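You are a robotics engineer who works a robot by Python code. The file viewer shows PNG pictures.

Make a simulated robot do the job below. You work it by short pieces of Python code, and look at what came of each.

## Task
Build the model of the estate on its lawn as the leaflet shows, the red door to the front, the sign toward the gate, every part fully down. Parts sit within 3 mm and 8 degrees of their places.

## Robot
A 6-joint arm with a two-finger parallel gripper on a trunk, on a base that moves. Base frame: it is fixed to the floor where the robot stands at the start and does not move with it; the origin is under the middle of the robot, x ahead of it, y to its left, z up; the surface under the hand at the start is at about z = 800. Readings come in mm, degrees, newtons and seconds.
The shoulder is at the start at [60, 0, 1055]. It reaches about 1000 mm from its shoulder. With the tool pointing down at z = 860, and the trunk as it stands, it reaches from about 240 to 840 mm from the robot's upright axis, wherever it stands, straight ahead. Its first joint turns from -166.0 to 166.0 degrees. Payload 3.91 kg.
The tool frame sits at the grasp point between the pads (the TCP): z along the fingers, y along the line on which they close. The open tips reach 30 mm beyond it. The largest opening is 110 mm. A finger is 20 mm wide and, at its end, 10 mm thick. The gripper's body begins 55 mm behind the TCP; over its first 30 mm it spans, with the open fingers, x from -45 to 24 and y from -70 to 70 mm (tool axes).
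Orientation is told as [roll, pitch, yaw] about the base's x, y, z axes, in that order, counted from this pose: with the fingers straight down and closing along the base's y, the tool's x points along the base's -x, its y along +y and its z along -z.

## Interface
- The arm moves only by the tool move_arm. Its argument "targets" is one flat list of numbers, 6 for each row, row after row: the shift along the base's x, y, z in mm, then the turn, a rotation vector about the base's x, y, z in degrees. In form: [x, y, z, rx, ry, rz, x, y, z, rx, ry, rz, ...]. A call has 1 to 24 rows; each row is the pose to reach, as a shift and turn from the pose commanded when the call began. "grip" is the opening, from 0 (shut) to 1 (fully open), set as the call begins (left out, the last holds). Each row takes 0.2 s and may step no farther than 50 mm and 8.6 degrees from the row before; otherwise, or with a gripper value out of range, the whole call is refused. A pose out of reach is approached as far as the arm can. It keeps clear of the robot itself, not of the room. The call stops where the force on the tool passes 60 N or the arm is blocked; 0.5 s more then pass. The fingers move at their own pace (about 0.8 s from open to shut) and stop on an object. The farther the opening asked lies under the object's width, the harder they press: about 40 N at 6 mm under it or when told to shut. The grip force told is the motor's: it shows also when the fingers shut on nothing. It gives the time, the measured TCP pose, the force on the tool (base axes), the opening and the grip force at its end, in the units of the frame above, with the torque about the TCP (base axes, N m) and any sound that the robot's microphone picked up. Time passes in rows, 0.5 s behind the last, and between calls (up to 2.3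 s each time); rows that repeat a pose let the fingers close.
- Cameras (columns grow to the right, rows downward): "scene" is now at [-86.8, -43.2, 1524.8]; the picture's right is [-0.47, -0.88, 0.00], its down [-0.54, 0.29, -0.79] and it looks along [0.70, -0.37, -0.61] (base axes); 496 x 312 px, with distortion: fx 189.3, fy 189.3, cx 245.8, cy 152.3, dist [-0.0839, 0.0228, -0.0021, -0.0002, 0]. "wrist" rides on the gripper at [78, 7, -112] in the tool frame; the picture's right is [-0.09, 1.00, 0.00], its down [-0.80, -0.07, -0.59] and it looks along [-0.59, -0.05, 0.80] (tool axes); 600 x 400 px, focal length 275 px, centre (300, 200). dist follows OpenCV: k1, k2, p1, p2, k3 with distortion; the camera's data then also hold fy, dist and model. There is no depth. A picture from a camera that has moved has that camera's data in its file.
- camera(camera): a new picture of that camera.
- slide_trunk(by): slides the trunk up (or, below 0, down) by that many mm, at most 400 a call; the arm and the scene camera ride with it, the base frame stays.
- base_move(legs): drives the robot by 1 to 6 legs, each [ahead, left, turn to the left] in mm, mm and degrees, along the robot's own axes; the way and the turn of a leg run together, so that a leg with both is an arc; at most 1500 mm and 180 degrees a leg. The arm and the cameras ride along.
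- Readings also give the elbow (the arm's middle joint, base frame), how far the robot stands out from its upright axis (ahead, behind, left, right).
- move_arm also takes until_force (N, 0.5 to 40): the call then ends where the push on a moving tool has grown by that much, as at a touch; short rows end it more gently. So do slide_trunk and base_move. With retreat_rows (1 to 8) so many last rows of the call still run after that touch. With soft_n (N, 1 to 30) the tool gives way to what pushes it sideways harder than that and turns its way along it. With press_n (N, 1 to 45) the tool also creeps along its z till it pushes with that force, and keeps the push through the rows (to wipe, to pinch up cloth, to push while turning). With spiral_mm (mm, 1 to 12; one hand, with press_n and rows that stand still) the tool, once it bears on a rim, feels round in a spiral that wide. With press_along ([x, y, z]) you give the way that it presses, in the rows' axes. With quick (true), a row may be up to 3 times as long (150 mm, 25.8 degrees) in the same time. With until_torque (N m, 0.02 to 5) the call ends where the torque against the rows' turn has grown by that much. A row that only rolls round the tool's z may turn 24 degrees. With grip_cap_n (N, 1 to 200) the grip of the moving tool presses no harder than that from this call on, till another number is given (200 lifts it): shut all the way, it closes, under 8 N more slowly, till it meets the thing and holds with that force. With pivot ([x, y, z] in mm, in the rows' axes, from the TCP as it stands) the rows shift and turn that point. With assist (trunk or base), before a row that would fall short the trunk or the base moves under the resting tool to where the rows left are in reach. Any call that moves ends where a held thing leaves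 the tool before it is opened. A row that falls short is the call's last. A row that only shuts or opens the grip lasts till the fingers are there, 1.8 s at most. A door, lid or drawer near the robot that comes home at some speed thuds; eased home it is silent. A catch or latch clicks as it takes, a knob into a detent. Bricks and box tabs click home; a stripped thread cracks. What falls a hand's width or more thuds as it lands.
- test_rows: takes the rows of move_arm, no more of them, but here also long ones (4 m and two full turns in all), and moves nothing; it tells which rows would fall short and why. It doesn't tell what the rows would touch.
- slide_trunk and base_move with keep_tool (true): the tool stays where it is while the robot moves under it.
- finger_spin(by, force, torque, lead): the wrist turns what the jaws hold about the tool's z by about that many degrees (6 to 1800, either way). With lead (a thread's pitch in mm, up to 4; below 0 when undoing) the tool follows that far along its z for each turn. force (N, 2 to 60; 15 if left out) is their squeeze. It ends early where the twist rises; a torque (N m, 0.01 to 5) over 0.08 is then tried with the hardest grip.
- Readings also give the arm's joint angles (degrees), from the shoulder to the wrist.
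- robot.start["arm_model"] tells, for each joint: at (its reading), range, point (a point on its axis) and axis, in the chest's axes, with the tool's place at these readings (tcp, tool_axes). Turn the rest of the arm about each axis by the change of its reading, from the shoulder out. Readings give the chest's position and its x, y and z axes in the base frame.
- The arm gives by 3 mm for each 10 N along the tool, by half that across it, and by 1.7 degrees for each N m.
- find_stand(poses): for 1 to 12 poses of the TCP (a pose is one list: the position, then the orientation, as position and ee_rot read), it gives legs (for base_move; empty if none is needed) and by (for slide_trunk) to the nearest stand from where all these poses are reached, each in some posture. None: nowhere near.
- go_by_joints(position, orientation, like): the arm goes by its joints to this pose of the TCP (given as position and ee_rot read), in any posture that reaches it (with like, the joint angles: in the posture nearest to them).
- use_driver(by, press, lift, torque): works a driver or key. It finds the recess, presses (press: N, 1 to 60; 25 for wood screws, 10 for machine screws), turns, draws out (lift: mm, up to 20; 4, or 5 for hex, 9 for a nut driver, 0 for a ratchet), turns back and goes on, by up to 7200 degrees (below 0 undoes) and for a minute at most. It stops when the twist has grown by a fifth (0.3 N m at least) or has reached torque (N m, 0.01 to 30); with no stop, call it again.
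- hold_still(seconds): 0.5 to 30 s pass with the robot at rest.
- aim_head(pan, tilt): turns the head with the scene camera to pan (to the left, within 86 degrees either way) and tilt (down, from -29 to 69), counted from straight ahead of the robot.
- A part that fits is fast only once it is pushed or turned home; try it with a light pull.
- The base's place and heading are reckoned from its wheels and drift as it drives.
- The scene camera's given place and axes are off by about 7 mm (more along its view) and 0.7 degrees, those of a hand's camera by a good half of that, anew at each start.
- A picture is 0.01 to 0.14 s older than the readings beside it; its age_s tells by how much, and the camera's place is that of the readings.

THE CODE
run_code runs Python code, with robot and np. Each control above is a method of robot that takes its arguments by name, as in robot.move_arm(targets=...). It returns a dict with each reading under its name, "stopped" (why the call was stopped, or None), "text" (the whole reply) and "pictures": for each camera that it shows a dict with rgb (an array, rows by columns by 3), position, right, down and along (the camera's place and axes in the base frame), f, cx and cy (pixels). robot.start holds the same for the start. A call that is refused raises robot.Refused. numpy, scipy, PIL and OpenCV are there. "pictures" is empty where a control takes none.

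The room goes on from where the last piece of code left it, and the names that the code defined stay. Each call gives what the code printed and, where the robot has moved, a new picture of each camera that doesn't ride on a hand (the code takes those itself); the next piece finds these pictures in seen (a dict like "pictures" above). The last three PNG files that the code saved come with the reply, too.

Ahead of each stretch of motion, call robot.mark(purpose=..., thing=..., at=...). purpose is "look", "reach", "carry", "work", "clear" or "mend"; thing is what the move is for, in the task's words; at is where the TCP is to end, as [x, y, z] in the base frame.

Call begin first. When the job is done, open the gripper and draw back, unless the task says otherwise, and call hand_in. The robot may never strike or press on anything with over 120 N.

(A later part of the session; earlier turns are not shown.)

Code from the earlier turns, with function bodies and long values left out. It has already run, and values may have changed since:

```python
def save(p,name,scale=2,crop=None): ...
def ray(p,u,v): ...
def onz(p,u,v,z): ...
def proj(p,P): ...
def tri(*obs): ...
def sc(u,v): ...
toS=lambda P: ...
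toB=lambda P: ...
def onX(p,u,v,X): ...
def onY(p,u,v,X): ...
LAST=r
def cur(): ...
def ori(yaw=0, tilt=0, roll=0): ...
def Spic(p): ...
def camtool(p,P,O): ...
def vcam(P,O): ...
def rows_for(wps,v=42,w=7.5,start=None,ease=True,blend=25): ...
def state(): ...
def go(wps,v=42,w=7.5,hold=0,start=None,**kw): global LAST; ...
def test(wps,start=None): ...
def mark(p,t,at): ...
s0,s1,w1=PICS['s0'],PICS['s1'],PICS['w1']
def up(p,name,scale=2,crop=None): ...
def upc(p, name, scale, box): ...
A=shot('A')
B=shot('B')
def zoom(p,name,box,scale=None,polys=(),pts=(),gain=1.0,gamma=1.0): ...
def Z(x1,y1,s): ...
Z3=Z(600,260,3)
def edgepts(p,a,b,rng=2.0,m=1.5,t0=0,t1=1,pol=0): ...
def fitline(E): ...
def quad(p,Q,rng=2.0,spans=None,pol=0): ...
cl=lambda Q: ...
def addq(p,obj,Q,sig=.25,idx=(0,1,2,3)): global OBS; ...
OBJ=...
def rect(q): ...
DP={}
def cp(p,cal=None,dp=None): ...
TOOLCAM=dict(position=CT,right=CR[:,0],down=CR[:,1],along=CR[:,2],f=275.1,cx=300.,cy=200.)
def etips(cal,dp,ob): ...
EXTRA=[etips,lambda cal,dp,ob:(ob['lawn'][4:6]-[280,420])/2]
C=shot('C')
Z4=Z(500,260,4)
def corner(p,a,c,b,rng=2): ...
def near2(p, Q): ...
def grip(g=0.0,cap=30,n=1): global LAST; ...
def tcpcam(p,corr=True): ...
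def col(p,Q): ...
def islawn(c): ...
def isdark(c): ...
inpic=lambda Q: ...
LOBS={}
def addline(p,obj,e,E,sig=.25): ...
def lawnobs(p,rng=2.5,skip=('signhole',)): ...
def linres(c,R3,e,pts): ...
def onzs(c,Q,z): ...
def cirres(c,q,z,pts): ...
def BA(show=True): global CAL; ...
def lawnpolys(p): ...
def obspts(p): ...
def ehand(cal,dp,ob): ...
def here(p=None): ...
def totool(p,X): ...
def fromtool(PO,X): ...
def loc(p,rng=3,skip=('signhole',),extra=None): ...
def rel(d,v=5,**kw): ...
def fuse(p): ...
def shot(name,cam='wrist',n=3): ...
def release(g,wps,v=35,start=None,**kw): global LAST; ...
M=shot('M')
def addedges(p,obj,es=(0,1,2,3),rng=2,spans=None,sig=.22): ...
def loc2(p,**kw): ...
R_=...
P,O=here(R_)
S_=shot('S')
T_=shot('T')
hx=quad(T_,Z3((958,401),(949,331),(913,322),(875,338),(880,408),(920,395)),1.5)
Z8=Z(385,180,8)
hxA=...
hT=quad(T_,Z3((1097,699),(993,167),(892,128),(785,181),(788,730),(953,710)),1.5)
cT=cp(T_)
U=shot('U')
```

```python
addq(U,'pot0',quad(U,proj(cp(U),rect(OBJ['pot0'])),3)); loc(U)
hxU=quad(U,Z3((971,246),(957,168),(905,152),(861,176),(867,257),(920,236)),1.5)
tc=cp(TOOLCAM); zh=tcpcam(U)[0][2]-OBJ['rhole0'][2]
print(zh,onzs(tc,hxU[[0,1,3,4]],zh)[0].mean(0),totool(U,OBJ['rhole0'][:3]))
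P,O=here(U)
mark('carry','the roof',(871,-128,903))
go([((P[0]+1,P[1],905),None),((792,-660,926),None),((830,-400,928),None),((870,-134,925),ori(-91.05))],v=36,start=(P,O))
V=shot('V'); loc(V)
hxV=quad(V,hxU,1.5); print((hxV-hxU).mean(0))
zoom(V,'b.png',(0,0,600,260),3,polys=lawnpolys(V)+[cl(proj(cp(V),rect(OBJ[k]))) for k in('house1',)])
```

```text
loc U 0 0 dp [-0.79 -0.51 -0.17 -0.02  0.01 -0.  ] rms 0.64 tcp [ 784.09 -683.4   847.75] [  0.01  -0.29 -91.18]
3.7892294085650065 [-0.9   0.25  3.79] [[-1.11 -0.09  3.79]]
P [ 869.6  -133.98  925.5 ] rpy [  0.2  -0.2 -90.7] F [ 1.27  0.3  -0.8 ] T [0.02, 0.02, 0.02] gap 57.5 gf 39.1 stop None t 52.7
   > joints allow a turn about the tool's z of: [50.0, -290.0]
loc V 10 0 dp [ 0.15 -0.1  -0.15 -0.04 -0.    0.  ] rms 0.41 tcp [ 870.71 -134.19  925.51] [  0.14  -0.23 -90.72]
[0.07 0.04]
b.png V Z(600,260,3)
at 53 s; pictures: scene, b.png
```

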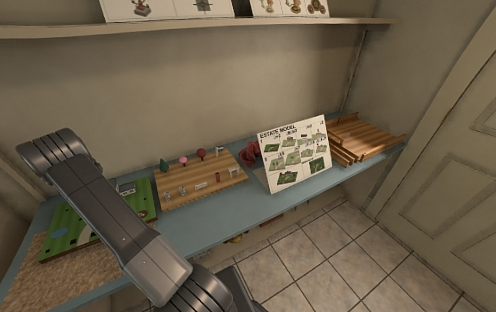

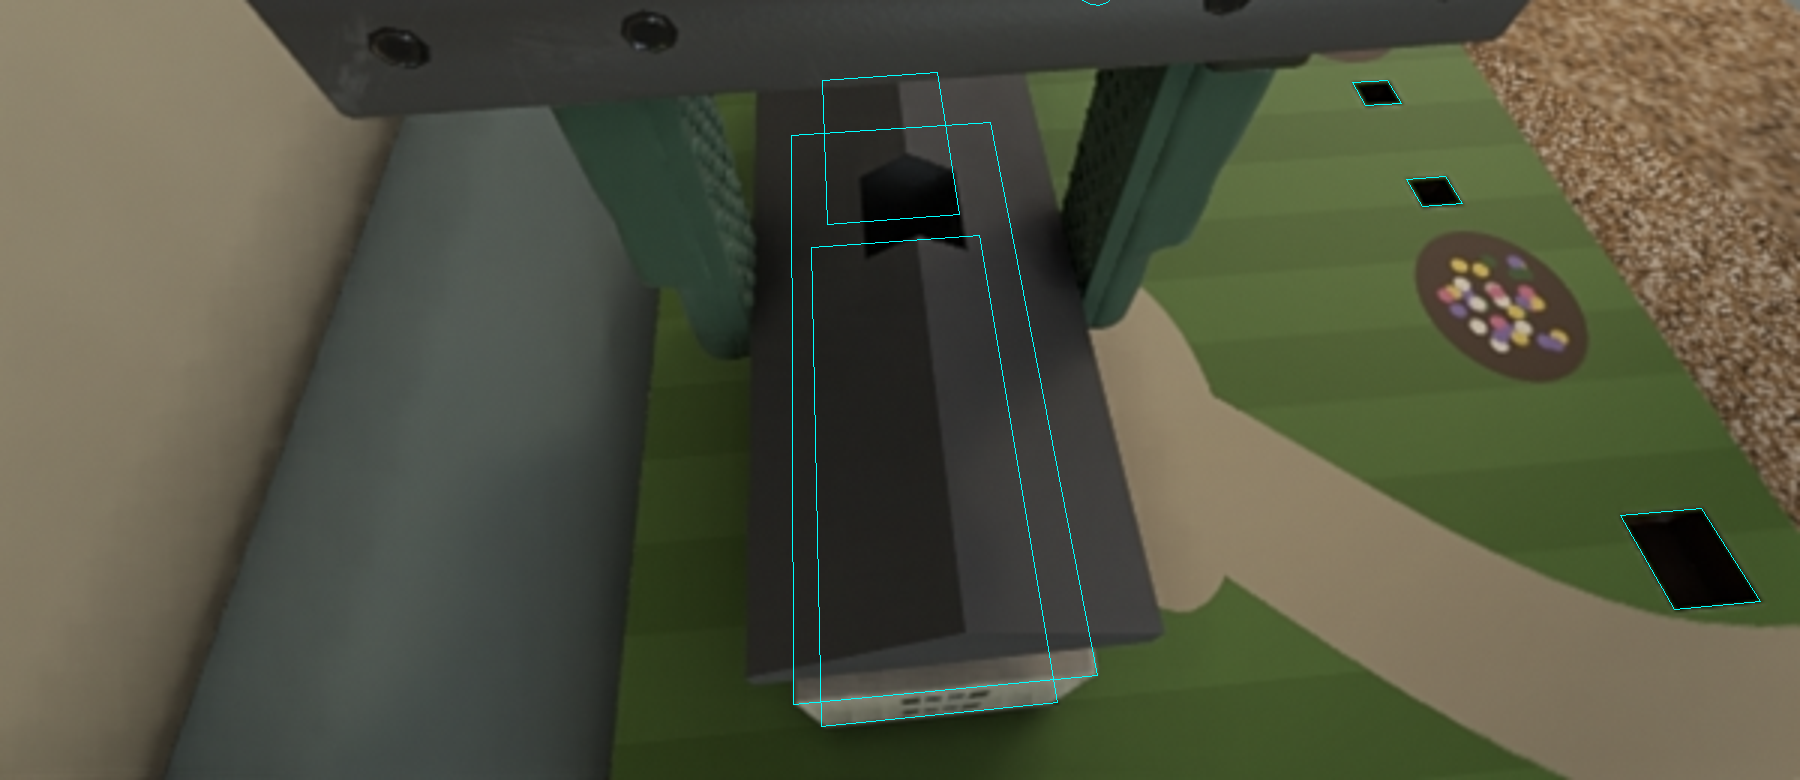

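```python
addedges(V,'house1',(3,)); P,O=loc2(V)
a,b=near2(V,Z3((1030,85),(1163,633),(747,680),(757,100)))
for dz in (19,20,21): print(onzs(tc,np.array([a,b]),dz)[0].ravel())
print(OBJ['house1'])
tg=OBJ['house1'][:2]+[-.2,1.05]
go([((*tg,913),ori(-91.05))],v=8,start=(P,O))
W=shot('W'); loc(W); addedges(W,'house1',(3,),1.5); P,O=loc2(W)
zoom(W,'a.png',(190,10,370,90),8,polys=[cl(proj(cp(W),rect(OBJ[k]))) for k in('house1',)],gamma=.8)
if np.abs(P[:2]-tg).max()<1.2:
    go([((*tg,911),ori(-91.05)),((*tg,897),None)],v=4,start=(P,O),until_force=12)
    X=shot('X'); loc(X)
    zoom(X,'b.png',(0,0,600,260),3,polys=lawnpolys(X))
```

```text
loc V 11 0 dp [ 0.12  0.35 -0.2  -0.08  0.01  0.09] rms 0.47 tcp [ 870.78 -133.83  925.51] [  0.13  -0.27 -90.63]
[ 62.98 -29.13  19.    63.5   28.95  19.  ]
[ 62.88 -29.42  20.    63.4   29.11  20.  ]
[ 62.77 -29.71  21.    63.3   29.26  21.  ]
[ 871.01 -130.13  878.57   -1.06   49.92  119.98]
P [ 870.27 -129.22  913.7 ] rpy [  0.5   0.1 -91.2] F [-0.8   0.58 -0.6 ] T [0.0, -0.02, -0.01] gap 57.5 gf 39.6 stop None t 53.7
   > joints allow a turn about the tool's z of: [50.0, -290.0]
loc W 7 0 dp [ 0.09  0.08  0.36 -0.02  0.01 -0.  ] rms 0.34 tcp [ 870.21 -129.12  913.93] [  0.44   0.08 -91.23]
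loc W 8 0 dp [ 0.09  0.11  0.35 -0.02  0.01  0.01] rms 0.33 tcp [ 870.22 -129.1   913.93] [  0.44   0.08 -91.23]
a.png W Z(370,90,8)
P [ 871.59 -129.92  905.5 ] rpy [  0.1   0.1 -91. ] F [-0.05  0.3   1.3 ] T [0.01, -0.03, 0.01] gap 57.5 gf 39.8 stop stopped in row 6: the force on the tool changed by as much as was asked; the commanded pose now lies on the row's line, as far along as the tool got t 55.6
   > joints allow a turn about the tool's z of: [50.0, -290.0]
   > stopped in row 6: the force on the tool changed by as much as was asked; the commanded pose now lies on the row's line, as far along as the tool got
loc X 6 0 dp [-0.03  0.38 -0.1   0.02  0.   -0.04] rms 0.35 tcp [ 871.38 -129.83  905.58] [  0.06   0.05 -91.12]
b.png X Z(600,260,3)
at 56 s; pictures: scene, a.png, b.png
```

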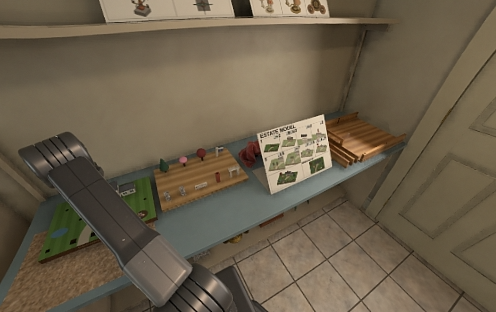

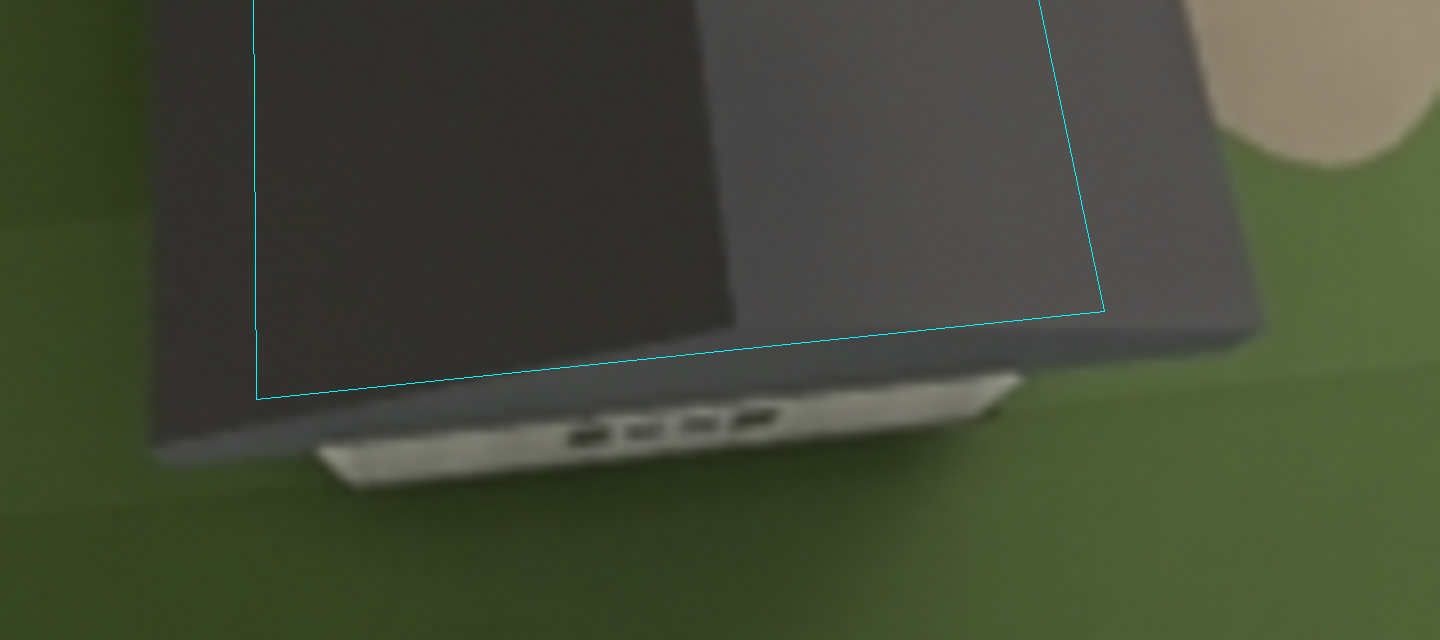

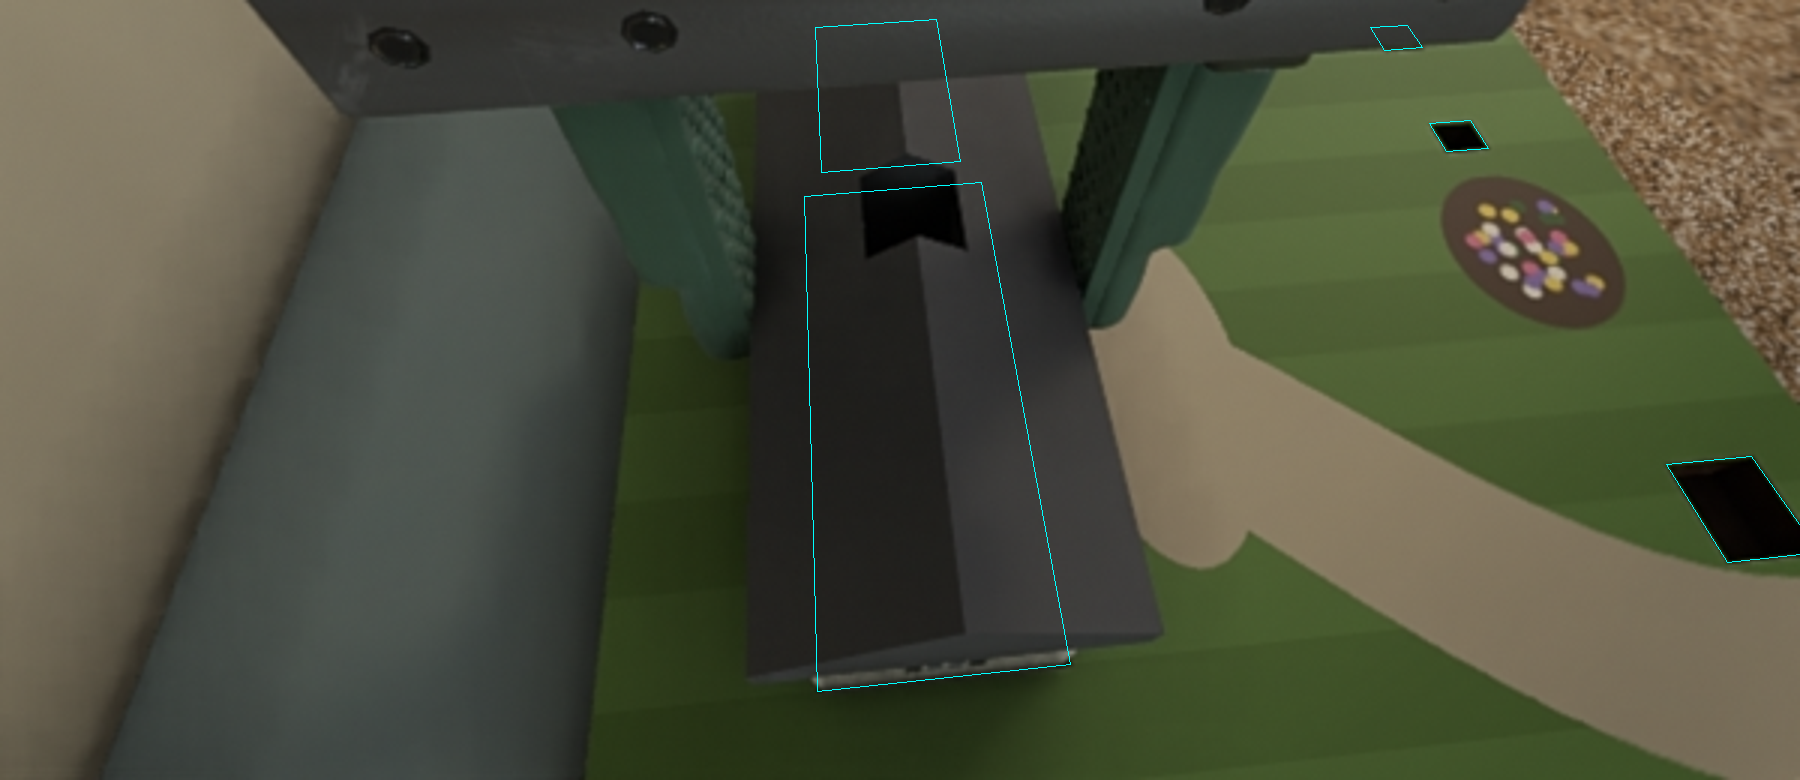

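```python
for uv in Z(370,90,8)((1266,328),(1240,349)):
    o,d=ray(tc,*uv); print(o+d*(-29.2-o[1])/d[1])
mark('work','the roof',(871,-129.5,905))
rel((0,0,-4.5),v=3)
X=shot('X'); loc(X)
print((quad(X,hxU,1.5)-hxU).mean(0))
```

```text
[ 62.29 -29.2   19.29]
[ 62.51 -29.2   25.15]
P [ 871.71 -130.    905.5 ] rpy [ -0.1  -0.1 -91.1] F [-3.6   0.35  9.8 ] T [-0.11, -0.06, -0.01] gap 57.5 gf 39.3 stop None t 56.4
   > joints allow a turn about the tool's z of: [50.0, -290.0]
loc X 6 0 dp [-0.03 -0.43 -0.67 -0.02 -0.05  0.03] rms 0.44 tcp [ 871.73 -129.79  905.23] [ -0.13  -0.03 -91.07]
[ 0.01 -0.02]
at 56 s; pictures: scene
```

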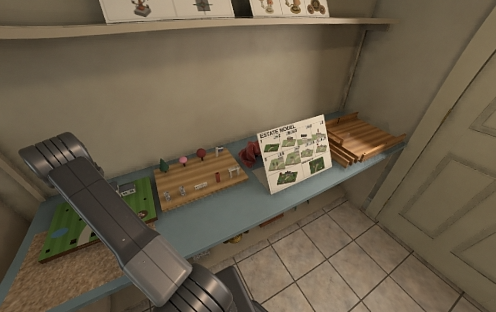

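```python
P,O=here(X)
mark('clear','the roof',(868,-135,960))
release(70,[((P[0]-.5,P[1],935),None),((868,-135,962),ori(-91))],start=(P-[0,0,3],O))
Y=shot('Y'); loc(Y)
OBJ['rhole1']=np.array([871.3,-130.5,901.3,-1.05,16.6,16.5]);OBJ['roof1']=np.array([871.3,-130.5,885.6,-1.05,58.4,128.6])
mark('reach','the chimney',(732.9,-643.15,887))
go([((800,-330,955),None),((736,-610,930),None),((732.9,-643.15,912),ori(-91))],start=here(Y),v=46,grip=38/110)
Z1=shot('Z1')
zoom(Y,'a.png',(0,0,600,260),3,polys=lawnpolys(Y)+[cl(proj(cp(Y),rect(OBJ[k]))) for k in('roof1','rhole1')])
zoom(Z1,'b.png',(0,0,600,260),3,polys=[cl(proj(cp(Z1),rect(OBJ[k]))) for k in('pot0',)])
```

```text
P [ 866.98 -134.69  960.7 ] rpy [ -0.2  -0.1 -91.1] F [ 0.29 -0.56 -0.4 ] T [-0.01, -0.01, 0.04] gap 70.6 gf 0.2 stop None t 59.0
   > joints allow a turn about the tool's z of: [50.0, -290.0]
loc Y 10 0 dp [ 0.07  0.1  -0.16  0.    0.01  0.01] rms 0.45 tcp [ 866.96 -135.32  960.85] [ -0.25  -0.1  -91.13]
P [ 733.9 -642.9  912.4] rpy [ -0.2   0.3 -91. ] F [ 0.16 -0.38 -0.2 ] T [0.0, -0.01, 0.0] gap 38.0 gf 0.1 stop None t 62.7
   > joints allow a turn about the tool's z of: [100.0, -240.0]
a.png Y Z(600,260,3)
b.png Z1 Z(600,260,3)
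at 63 s; pictures: scene, a.png, b.png
```

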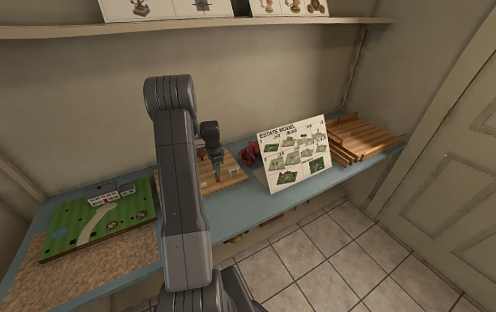

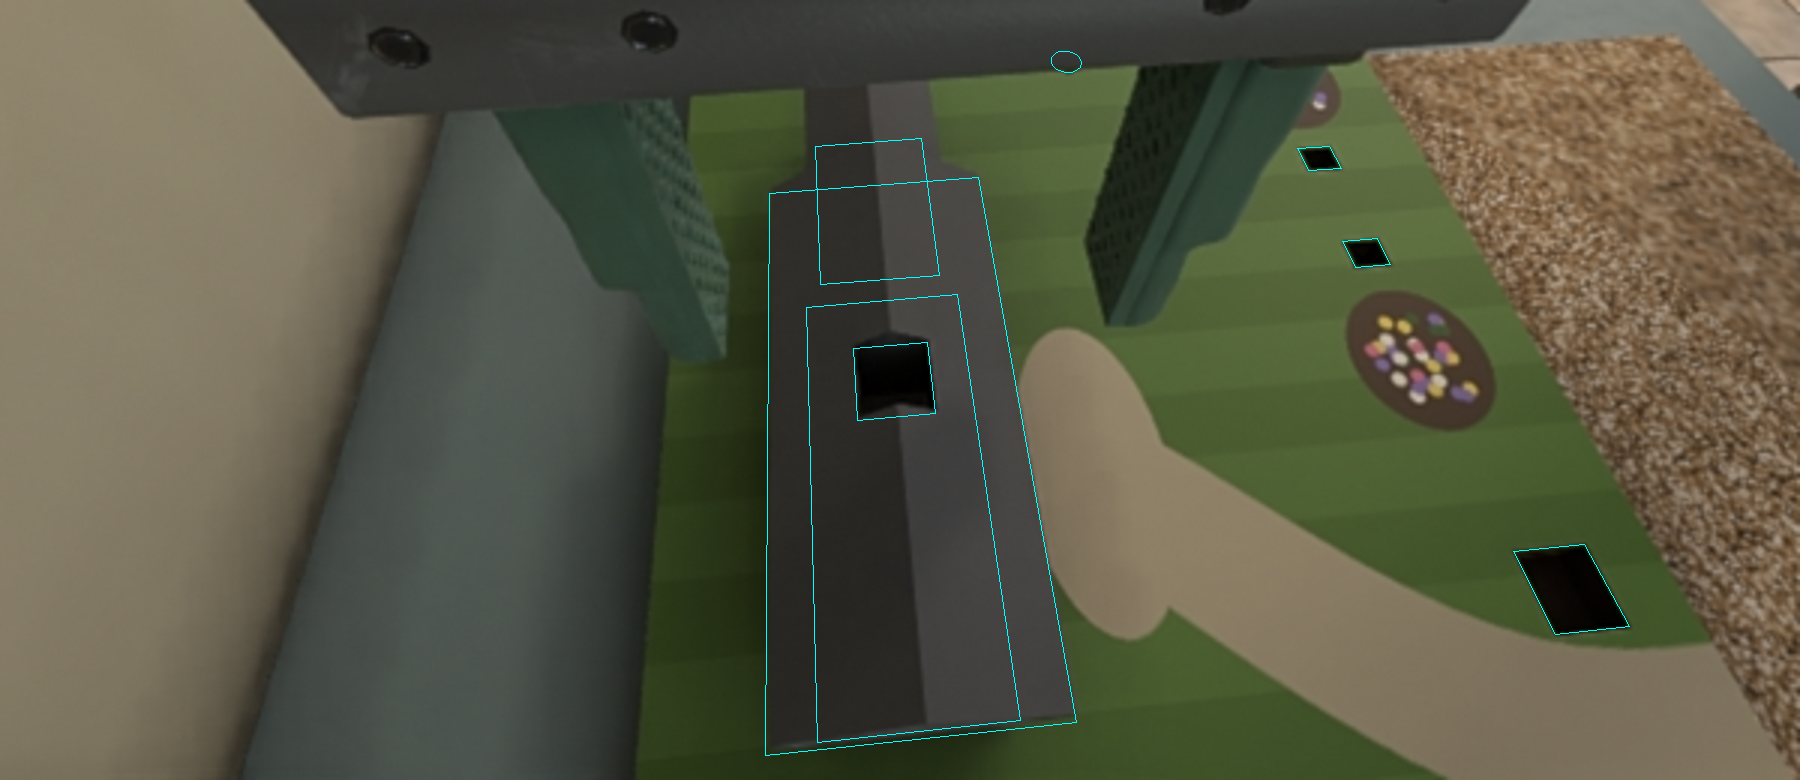

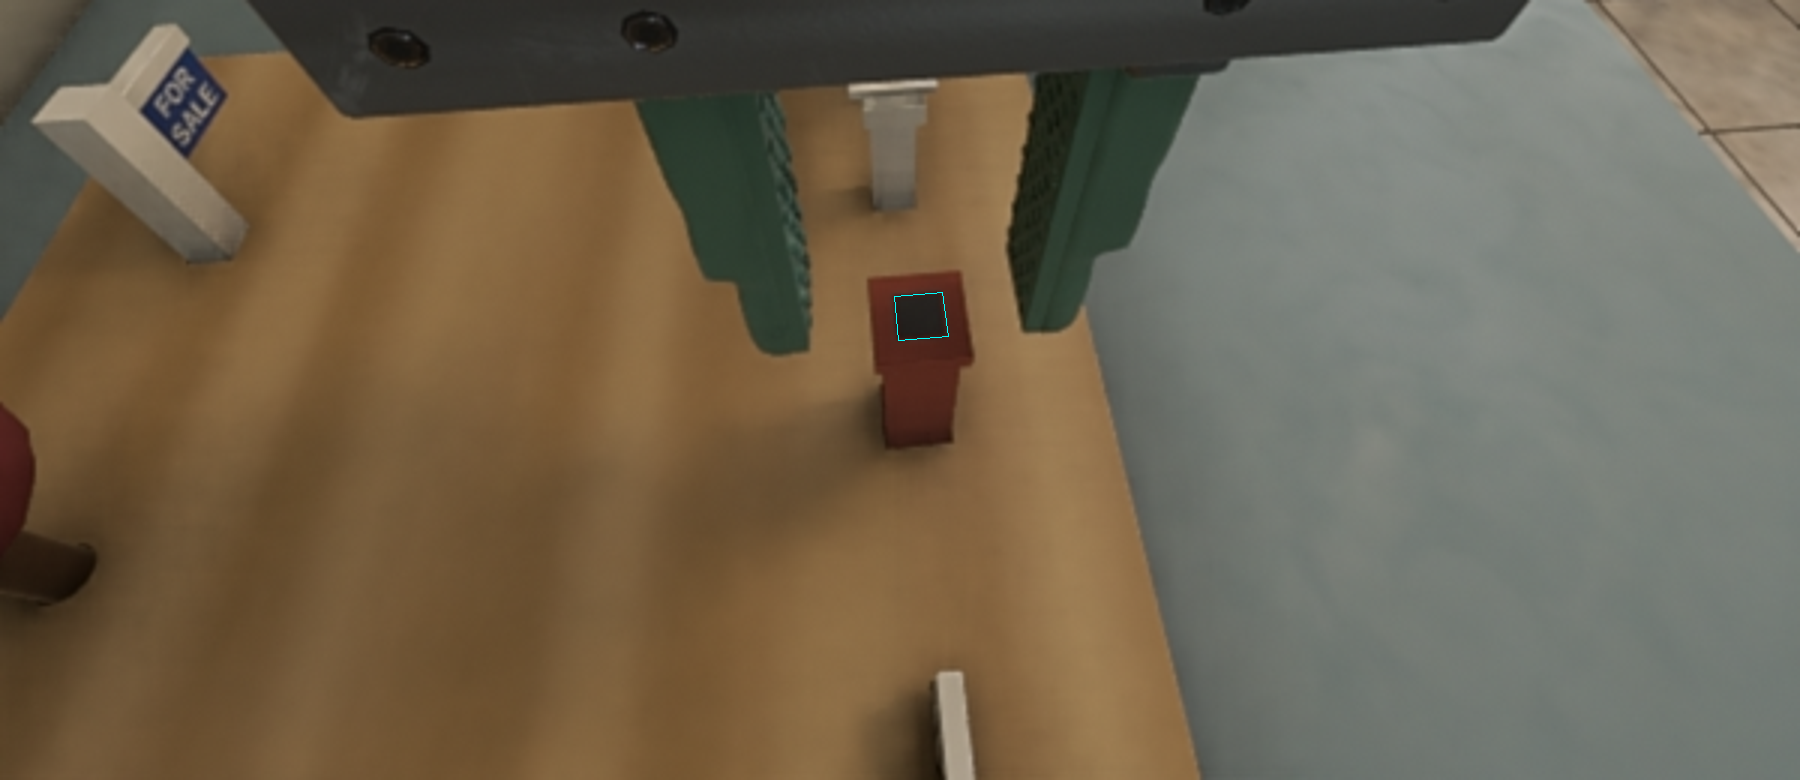

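```python
addq(Z1,'pot0',quad(Z1,proj(cp(Z1),rect(OBJ['pot0'])),2)); loc(Z1)
tg=OBJ['pot0'][:2].copy()
go([((*tg,886),ori(-91))],v=15,start=here(Z1))
Z2=shot('Z2'); addq(Z2,'pot0',quad(Z2,proj(cp(Z2),rect(OBJ['pot0'])),3)); P,O=loc2(Z2)
def gripat(P,O,tg,O2=None,tol=.5,n=4,**kw):
    global LAST
    d=np.r_[np.array(tg)-P[:2],0]
    row=np.r_[toB(d),0,0,0] if np.abs(d).max()>tol else np.zeros(6)
    if O2 is not None: row[3:]=toB((O2*O.inv()).as_rotvec(degrees=True))
    LAST=robot.move_arm(targets=[float(x) for x in np.tile(row,n if row.any() else 1)],grip=0.,**kw); state()
gripat(P,O,tg)
Z3_=shot('Z3')
zoom(Z3_,'b.png',(200,80,400,240),6,polys=[cl(proj(cp(Z3_),rect(OBJ[k]))) for k in('pot0',)],gamma=.8)
```

```text
loc Z1 0 0 dp [-0.32  0.17 -0.04  0.02  0.02 -0.01] rms 0.51 tcp [ 734.54 -642.65  911.98] [ -0.19   0.31 -91.11]
P [ 732.33 -641.93  885.  ] rpy [  0.3   0.2 -90.7] F [ 0.27 -0.46 -1.1 ] T [0.01, 0.03, 0.0] gap 38.0 gf 0.0 stop None t 63.8
   > joints allow a turn about the tool's z of: [100.0, -240.0]
loc Z2 0 0 dp [-0.16  0.47 -0.4   0.04  0.01 -0.01] rms 0.54 tcp [ 732.78 -641.57  884.95] [  0.26   0.25 -90.69]
P [ 732.07 -642.88  885.  ] rpy [  0.3   0.2 -90.7] F [0.01 0.61 0.2 ] T [0.0, 0.0, 0.0] gap 18.6 gf 40.1 stop None t 64.7
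   > mean force: [0.39, -0.18, 0.01]
   > joints allow a turn about the tool's z of: [100.0, -240.0]
b.png Z3 Z(400,240,6)
at 65 s; pictures: scene, b.png
```

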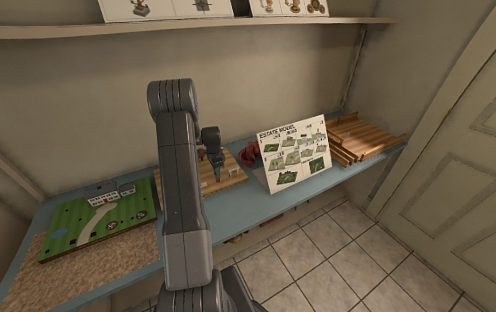

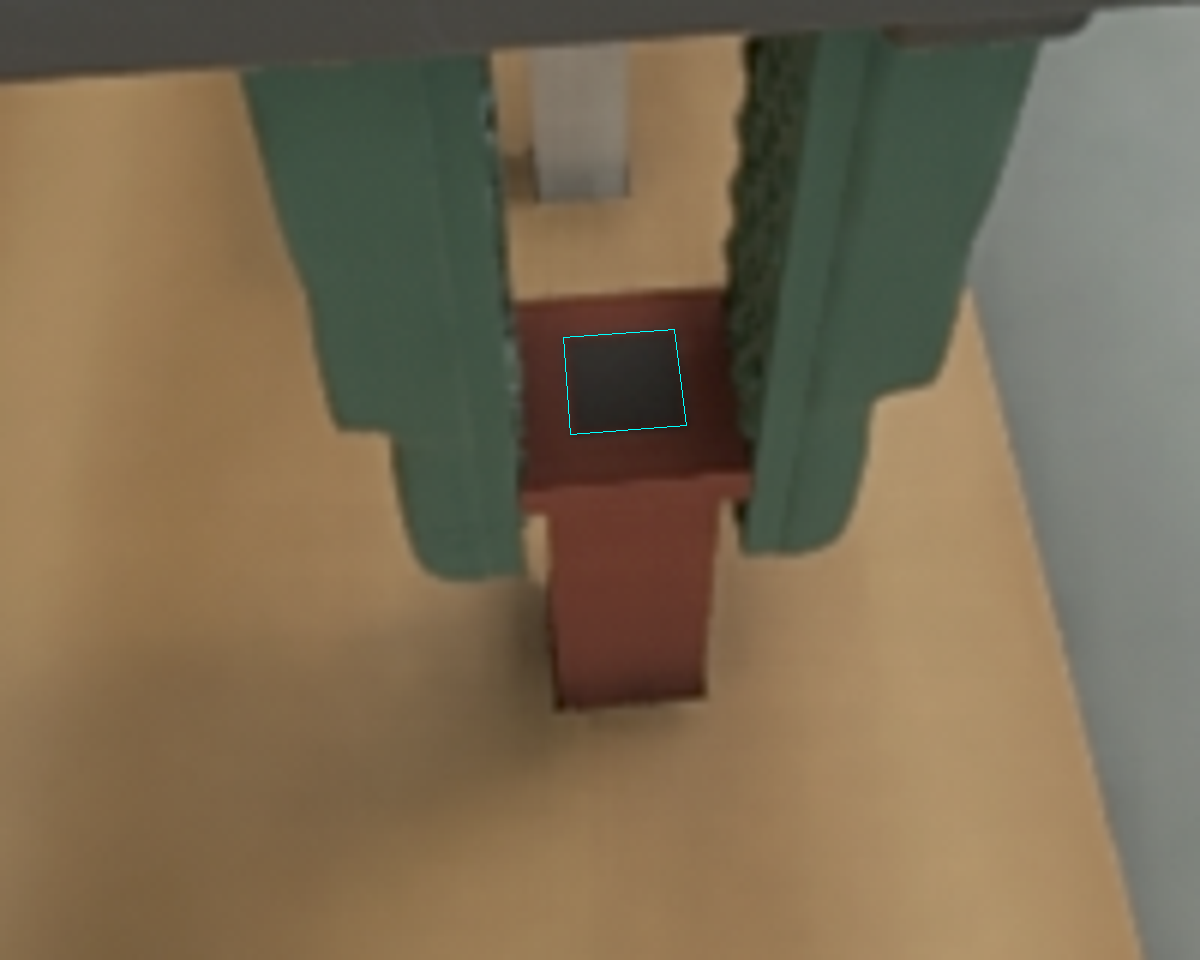

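```python
potH=quad(Z3_,proj(cp(Z3_),rect(OBJ['pot0'])),2); addq(Z3_,'pot0',potH); P,O=loc2(Z3_)
hxY=quad(Y,Z3((936,412),(928,342),(890,331),(853,349),(858,420),(899,404)),1.5); addq(Y,'rhole1',hxY[[0,1,3,4]])
mark('carry','the chimney',(871.2,-130.5,940))
go([((P[0],P[1],912),None),((760,-560,960),None),((845,-260,1003),None),((870.5,-132,1001),ori(-91.05))],v=36,start=(P,O))
Z4_=shot('Z4'); loc(Z4_)
print((quad(Z4_,potH,1.5)-potH).mean(0))
zoom(Z4_,'a.png',(0,0,600,260),3,polys=lawnpolys(Z4_)+[cl(proj(cp(Z4_),rect(OBJ[k]))) for k in('roof1','rhole1')])
zoom(Z4_,'b.png',(240,90,350,200),9,gamma=.8)
```

```text
loc Z3 0 0 dp [ 0.07 -0.07 -0.01  0.   -0.    0.01] rms 0.58 tcp [ 732.7  -643.41  885.07] [  0.18   0.17 -90.68]
P [ 869.2  -132.72 1002.3 ] rpy [  0.1  -0.1 -91.2] F [-0.27 -0.24  0.2 ] T [0.01, -0.02, 0.02] gap 18.9 gf 40.1 stop None t 69.3
   > joints allow a turn about the tool's z of: [50.0, -290.0]
loc Z4 15 0 dp [-0.14  0.03  0.32 -0.04 -0.01  0.  ] rms 1.02 tcp [ 870.14 -132.71 1002.48] [  0.04  -0.14 -91.22]
[-0.04 -0.1 ]
a.png Z4 Z(600,260,3)
b.png Z4 Z(350,200,9)
at 69 s; pictures: scene, a.png, b.png
```

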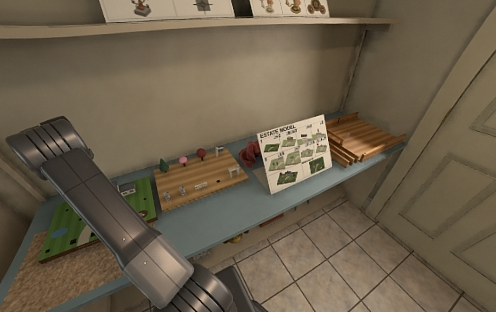

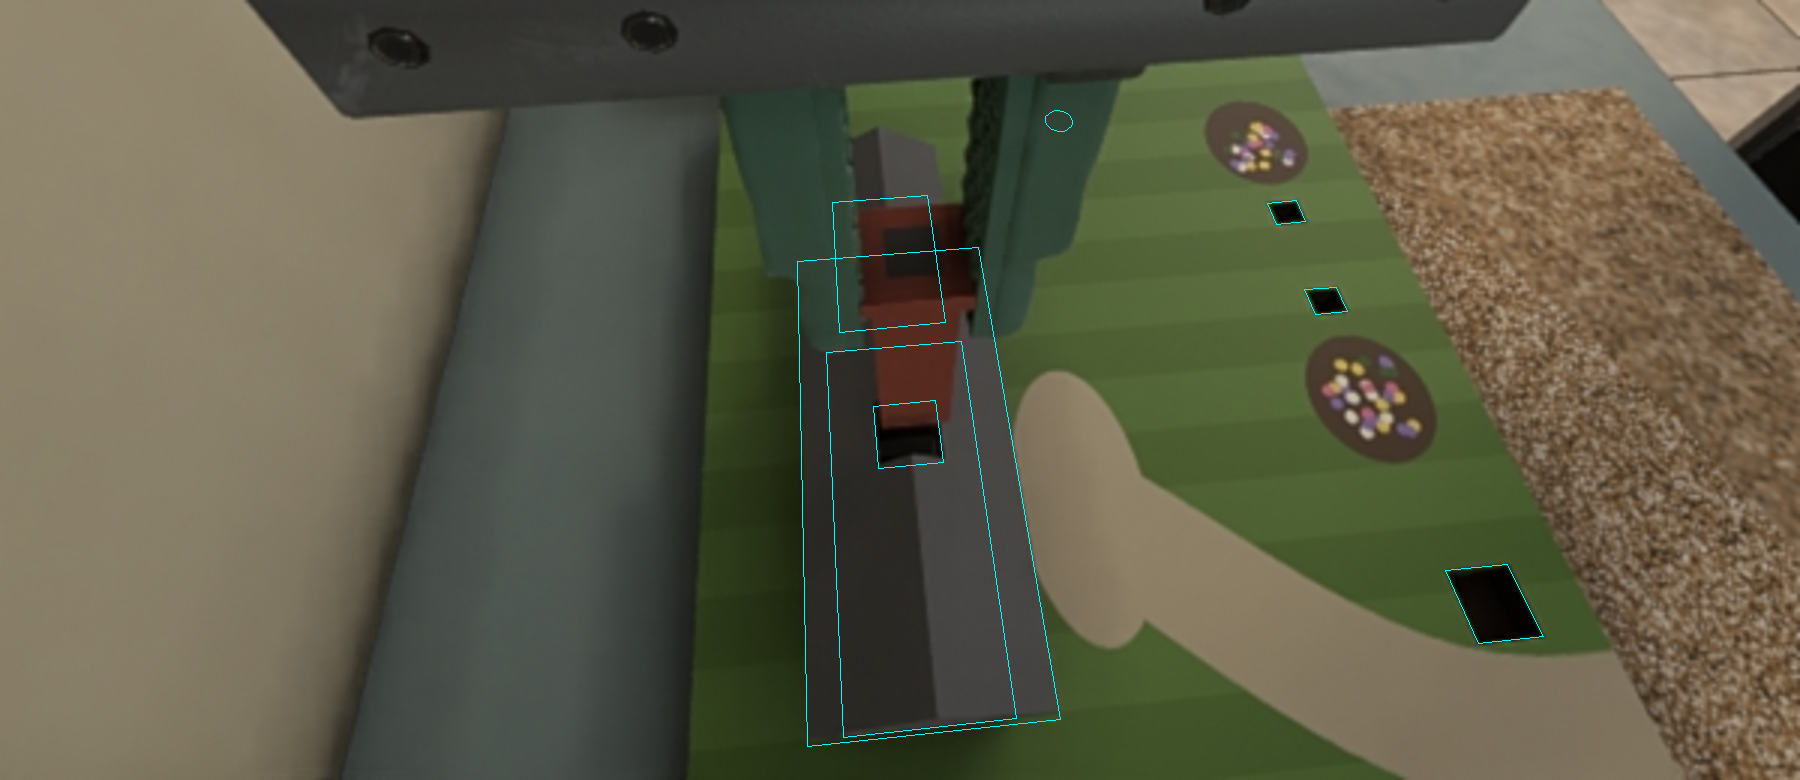

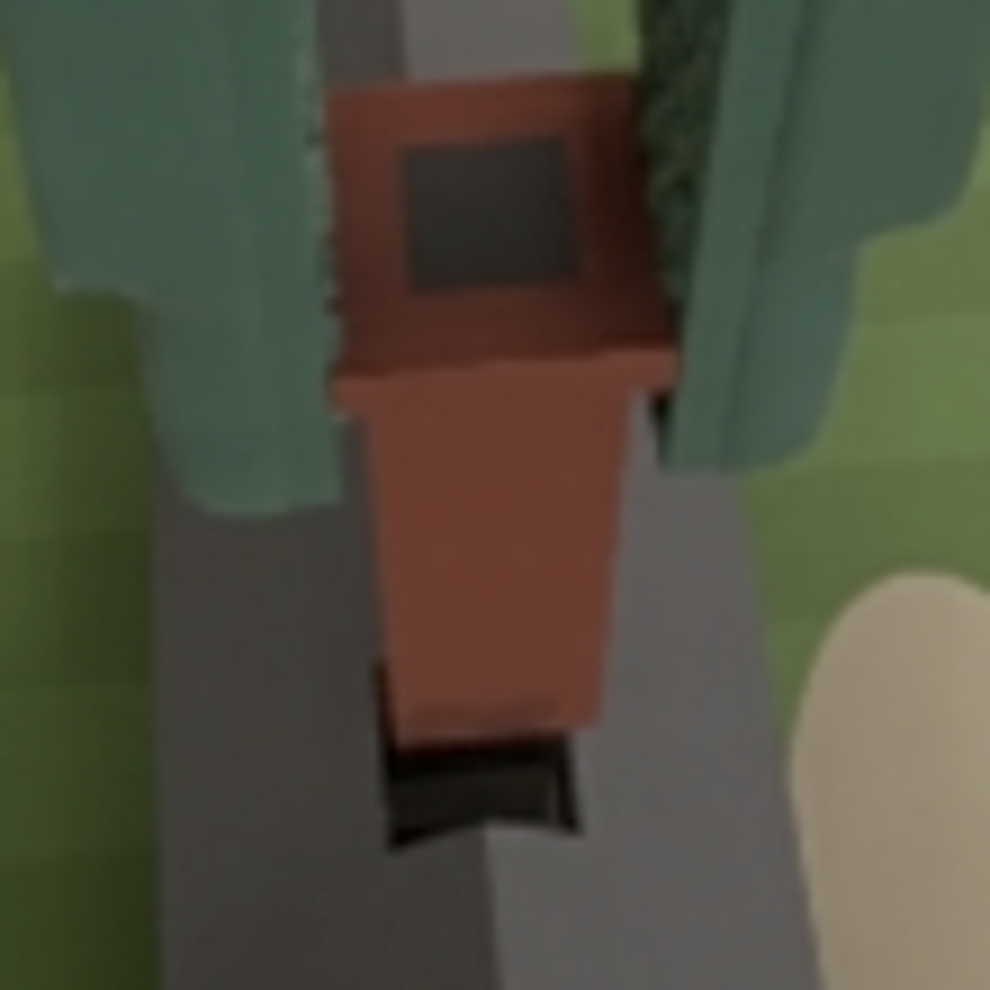

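```python
Z9=Z(350,200,9)
for k in [k for k in LOBS if k[0] in('Y','Z4','V','W','X','S') and k[1] in('houserec','wingrec')]: del LOBS[k]
SKIP=['signhole','houserec','wingrec']
a=corner(Z4_,*Z9((567,740),(582,834),(485,822)),1.5); b=corner(Z4_,*Z9((485,822),(388,852),(375,670)),1.5); addq(Z4_,'rhole1',[a,a,b,b],.3,(0,3))
EXTRA.append(lambda cal,dp,ob:[(ob['rhole1'][2]-901.2)/.6])
BA()
tc=cp(TOOLCAM)
a,b=near2(Z4_,Z9((630,405),(600,727),(395,745),(366,425)))
def onx(c,uv,x,ax=0):
    o,d=ray(c,*uv); return o+d*(x-o[ax])/d[ax]
ax=totool(Z3_,[[*OBJ['pot0'][:2],z] for z in (871,816,804)]); print(ax)
print(onx(tc,a,ax[2,0]+8),onx(tc,b,ax[2,0]+8))
Eb=edgepts(Z3_,*Z(400,240,6)((562,706),(700,694)),1,pol=-1);print(onzs(tc,Eb,ax[1,2])[0].mean(0))
print(tcpcam(Z4_)[0])
```

```text
cal [-1.24  1.4  -0.96 -0.35 -0.07 -0.04] sd [0.44 0.21 0.69 0.06 0.05 0.07] rms 0.6271393791494573
A [ 0.03 -0.04  0.38 -0.   -0.02 -0.  ]
B [ 0.38  0.25  0.29 -0.04 -0.01 -0.01]
C [ 0.08  0.46 -0.1   0.01 -0.02 -0.05]
E [ 0.62  0.18 -0.27  0.05 -0.06  0.04]
F [-0.35 -0.88 -0.25 -0.   -0.    0.06]
G [ 0.16  0.13  0.86  0.07 -0.01  0.03]
H [-0.22  0.23  0.01  0.01  0.03 -0.05]
L [-0.5   0.16 -0.11  0.    0.06 -0.04]
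M [ 0.09 -0.03 -0.06 -0.    0.02 -0.01]
N [ 0.13 -0.09 -0.21 -0.01 -0.02 -0.05]
O [ 0.35  0.6   0.37 -0.05  0.09 -0.06]
Q [-0.56 -1.65  0.29  0.   -0.01 -0.  ]
R [ 0.23  0.48  0.25  0.02 -0.02 -0.05]
S [ 0.35 -0.28 -0.69  0.01 -0.04  0.07]
T [ 0.12 -0.56  0.11 -0.02 -0.01  0.01]
U [-0.5  -0.46  0.02 -0.02  0.01  0.  ]
V [ 0.1   0.24 -0.12 -0.06  0.01  0.06]
W [ 0.06  0.02  0.43 -0.01  0.01 -0.02]
X [-0.04 -0.39 -0.61 -0.01 -0.04  0.02]
Y [ 0.06 -0.09 -0.03  0.03  0.   -0.03]
Z1 [-0.18  0.15  0.02  0.01  0.01 -0.  ]
Z2 [-0.01  0.46 -0.32  0.03 -0.   -0.01]
Z3 [ 0.22 -0.09  0.06 -0.   -0.01  0.01]
Z4 [-0.23  0.29  0.28 -0.06 -0.    0.03]
w1 [-0.46  0.13 -0.51  0.05  0.07  0.05]
hole0 [ 794.71 -540.9   875.07   -1.04   17.08   17.18] [0.29 0.46 0.81 0.26]
hole1 [ 870.72 -130.24  871.3    -0.46   17.11   16.94] [0.28 0.52 0.91 0.42]
house0 [ 795.04 -541.1   882.4    -0.9    49.19  119.95] [0.29 0.46 0.81 0.11]
house1 [ 870.96 -130.14  878.64   -1.04   49.92  119.93] [0.26 0.48 0.83 0.09]
houserec [ 870.45 -130.61  824.67   -0.94   51.04  120.85] [0.27 0.48 0.75 0.08]
lawn [ 800.83 -119.54  824.65   -0.93  279.3   420.48] [0.3  0.59 0.74 0.07]
pergL [ 699.47 -191.9   824.64   -0.93   12.7    10.65] [0.3  0.44 0.75 0.09]
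pergR [ 698.81 -233.89  824.66   -0.93   12.56   10.68] [0.29 0.43 0.75 0.09]
postL [692.53 -11.69 824.65  -0.93  20.58  20.18] [0.46 0.62 0.75 0.09]
postR [691.41 -83.7  824.63  -0.94  20.7   20.7 ] [0.37 0.48 0.75 0.09]
pot0 [ 733.11 -643.18  871.01   -1.03   10.09   10.13] [0.27 0.45 0.81 0.24]
rhole0 [ 784.19 -684.52  844.06   -0.84   16.6    16.44] [0.34 0.58 1.01 0.4 ]
rhole1 [ 871.02 -131.49  901.15   -0.79   16.38   16.42] [0.27 0.59 0.6  0.4 ]
roof0 [ 784.18 -685.06  828.38   -0.68   58.5   129.05] [0.35 0.66 1.12 0.14]
wing0 [ 865.14 -409.58  861.6   -32.12   44.12   61.47] [0.41 0.53 1.09 0.29]
wingrec [ 868.8  -229.59  824.67   -0.92   40.99   60.83] [0.24 0.43 0.75 0.09]
firhole [ 782.64 -294.35    6.22]
pinkhole [797.33 -24.25   5.72]
redhole [883.38  39.56   5.25]
[[ 0.22  0.18 14.15]
 [ 0.06  0.   69.15]
 [ 0.02 -0.04 81.15]]
[ 8.02 -8.18 79.89] [ 8.02  7.78 80.18]
code40:14: RuntimeWarning: Mean of empty slice.
  Eb=edgepts(Z3_,*Z(400,240,6)((562,706),(700,694)),1,pol=-1);print(onzs(tc,Eb,ax[1,2])[0].mean(0))
numpy/_core/_methods.py:136: RuntimeWarning: invalid value encountered in divide
  ret = um.true_divide(
[nan nan nan]
[ 870.05 -132.48 1002.46]
at 69 s; pictures: none, as the robot has not moved
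```

```python
tg=np.array([871.15,-130.9])
go([((*tg,990),ori(-91.0))],v=8,start=here(Z4_))
Z5_=shot('Z5'); P,O=loc2(Z5_,skip=SKIP)
foot=fromtool((P,O),[0,-.2,80])[0]; print('foot',foot)
zoom(Z5_,'a.png',(240,90,350,200),9,gamma=.8,polys=[cl(proj(cp(Z5_),rect(OBJ['rhole1'])))])
if np.abs(P[:2]-tg).max()<1.2:
    go([((*tg,987.5),ori(-91.0)),((*tg,930),None)],v=5,start=(P,O),until_force=10)
    Z6=shot('Z6'); loc(Z6,skip=SKIP)
    zoom(Z6,'b.png',(200,80,400,240),6,gamma=.8)
```

```text
P [ 870.36 -130.42  989.9 ] rpy [  0.1  -0.1 -91.2] F [-0.21  0.68 -0.4 ] T [0.01, -0.01, 0.01] gap 18.9 gf 40.1 stop None t 70.3
   > joints allow a turn about the tool's z of: [50.0, -290.0]
loc Z5 14 0 dp [ 0.11 -0.18 -0.8   0.01 -0.03  0.02] rms 0.54 tcp [ 870.67 -130.98  988.99] [  0.02  -0.16 -91.2 ]
foot [ 870.49 -131.2   908.99]
a.png Z5 Z(350,200,9)
P [ 870.8  -131.97  937.8 ] rpy [ -0.1  -0.1 -90.6] F [0.37 0.87 1.  ] T [0.04, -0.01, 0.02] gap 18.9 gf 40.1 stop stopped in row 13: the force on the tool changed by as much as was asked; the commanded pose now lies on the row's line, as far along as the tool got t 73.5
   > joints allow a turn about the tool's z of: [50.0, -290.0]
   > stopped in row 13: the force on the tool changed by as much as was asked; the commanded pose now lies on the row's line, as far along as the tool got
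loc Z6 10 0 dp [ 0.4   0.21 -0.19 -0.01 -0.05 -0.02] rms 0.45 tcp [ 871.7  -131.61  937.97] [ -0.03  -0.08 -90.71]
b.png Z6 Z(400,240,6)
at 74 s; pictures: scene, a.png, b.png
```

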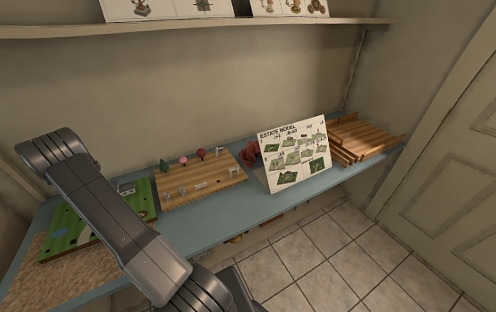

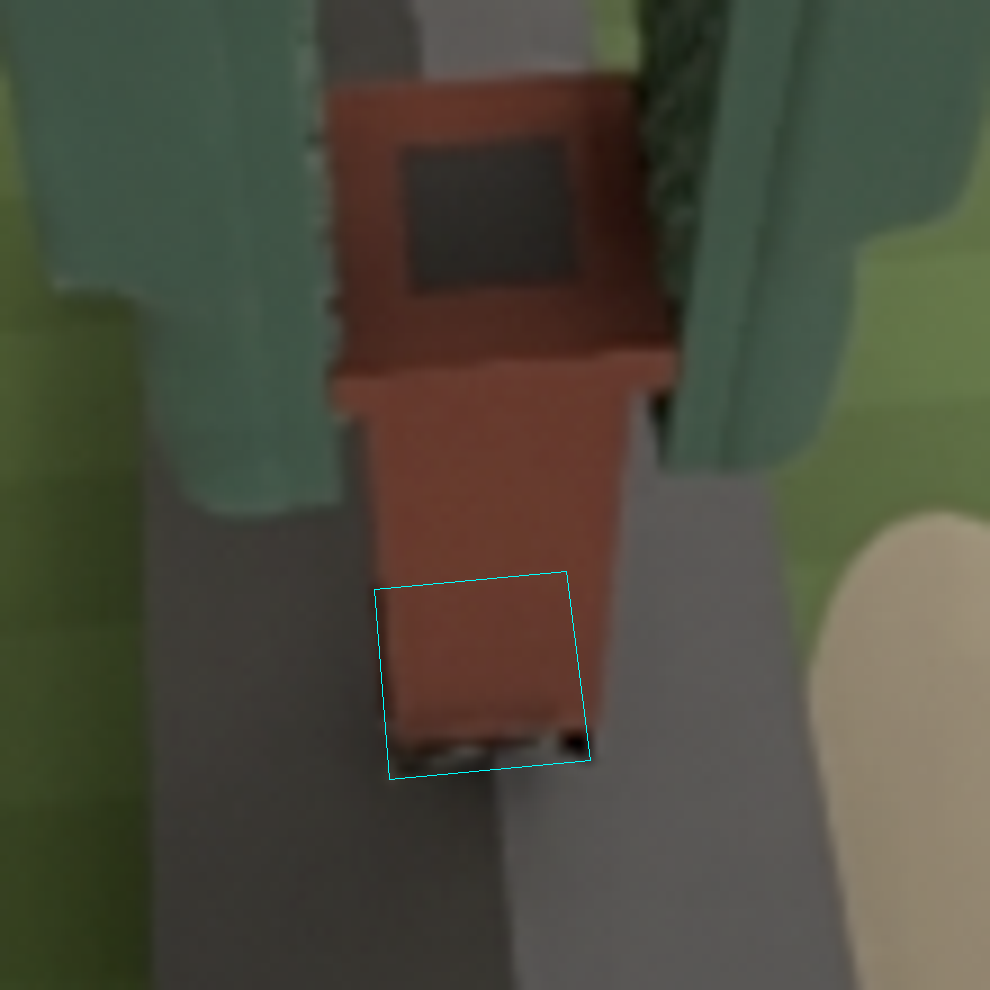

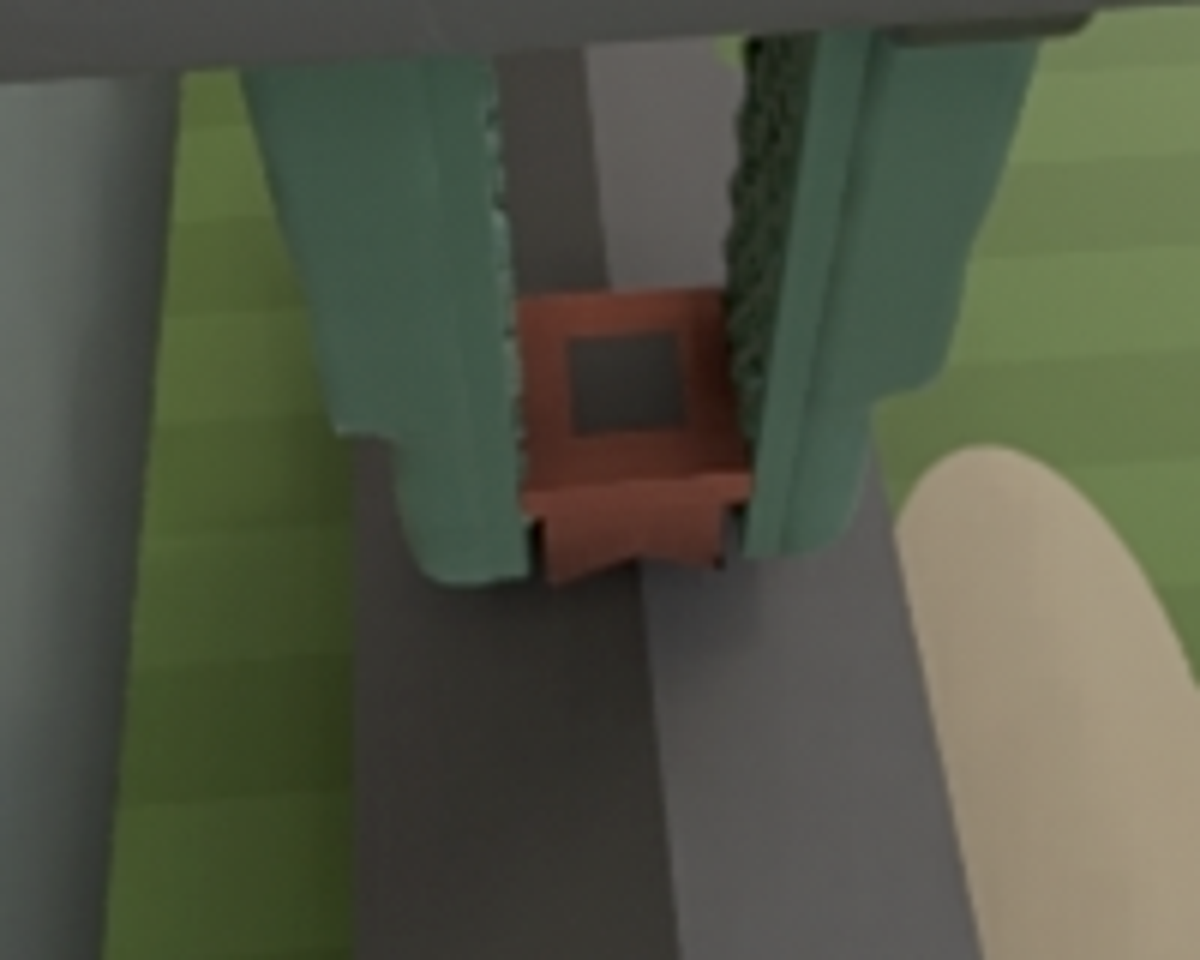

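```python
zoom(M,'a.png',(130,160,200,235),13,gamma=.9)
zoom(w1,'b.png',(195,112,285,162),15,gamma=.9)
zoom(C,'c.png',(50,0,200,190),6,gamma=.9)
o,d=ray(cp(C),*Z4((825,285))[0]); print(o+d*(OBJ['hole0'][1]-8.6-o[1])/d[1],OBJ['hole0'][2])
```

```text
a.png M Z(200,235,13)
b.png w1 Z(285,162,15)
c.png C Z(200,190,6)
[ 794.24 -549.5   859.97] 875.0672219621177
at 74 s; pictures: a.png, b.png, c.png
```

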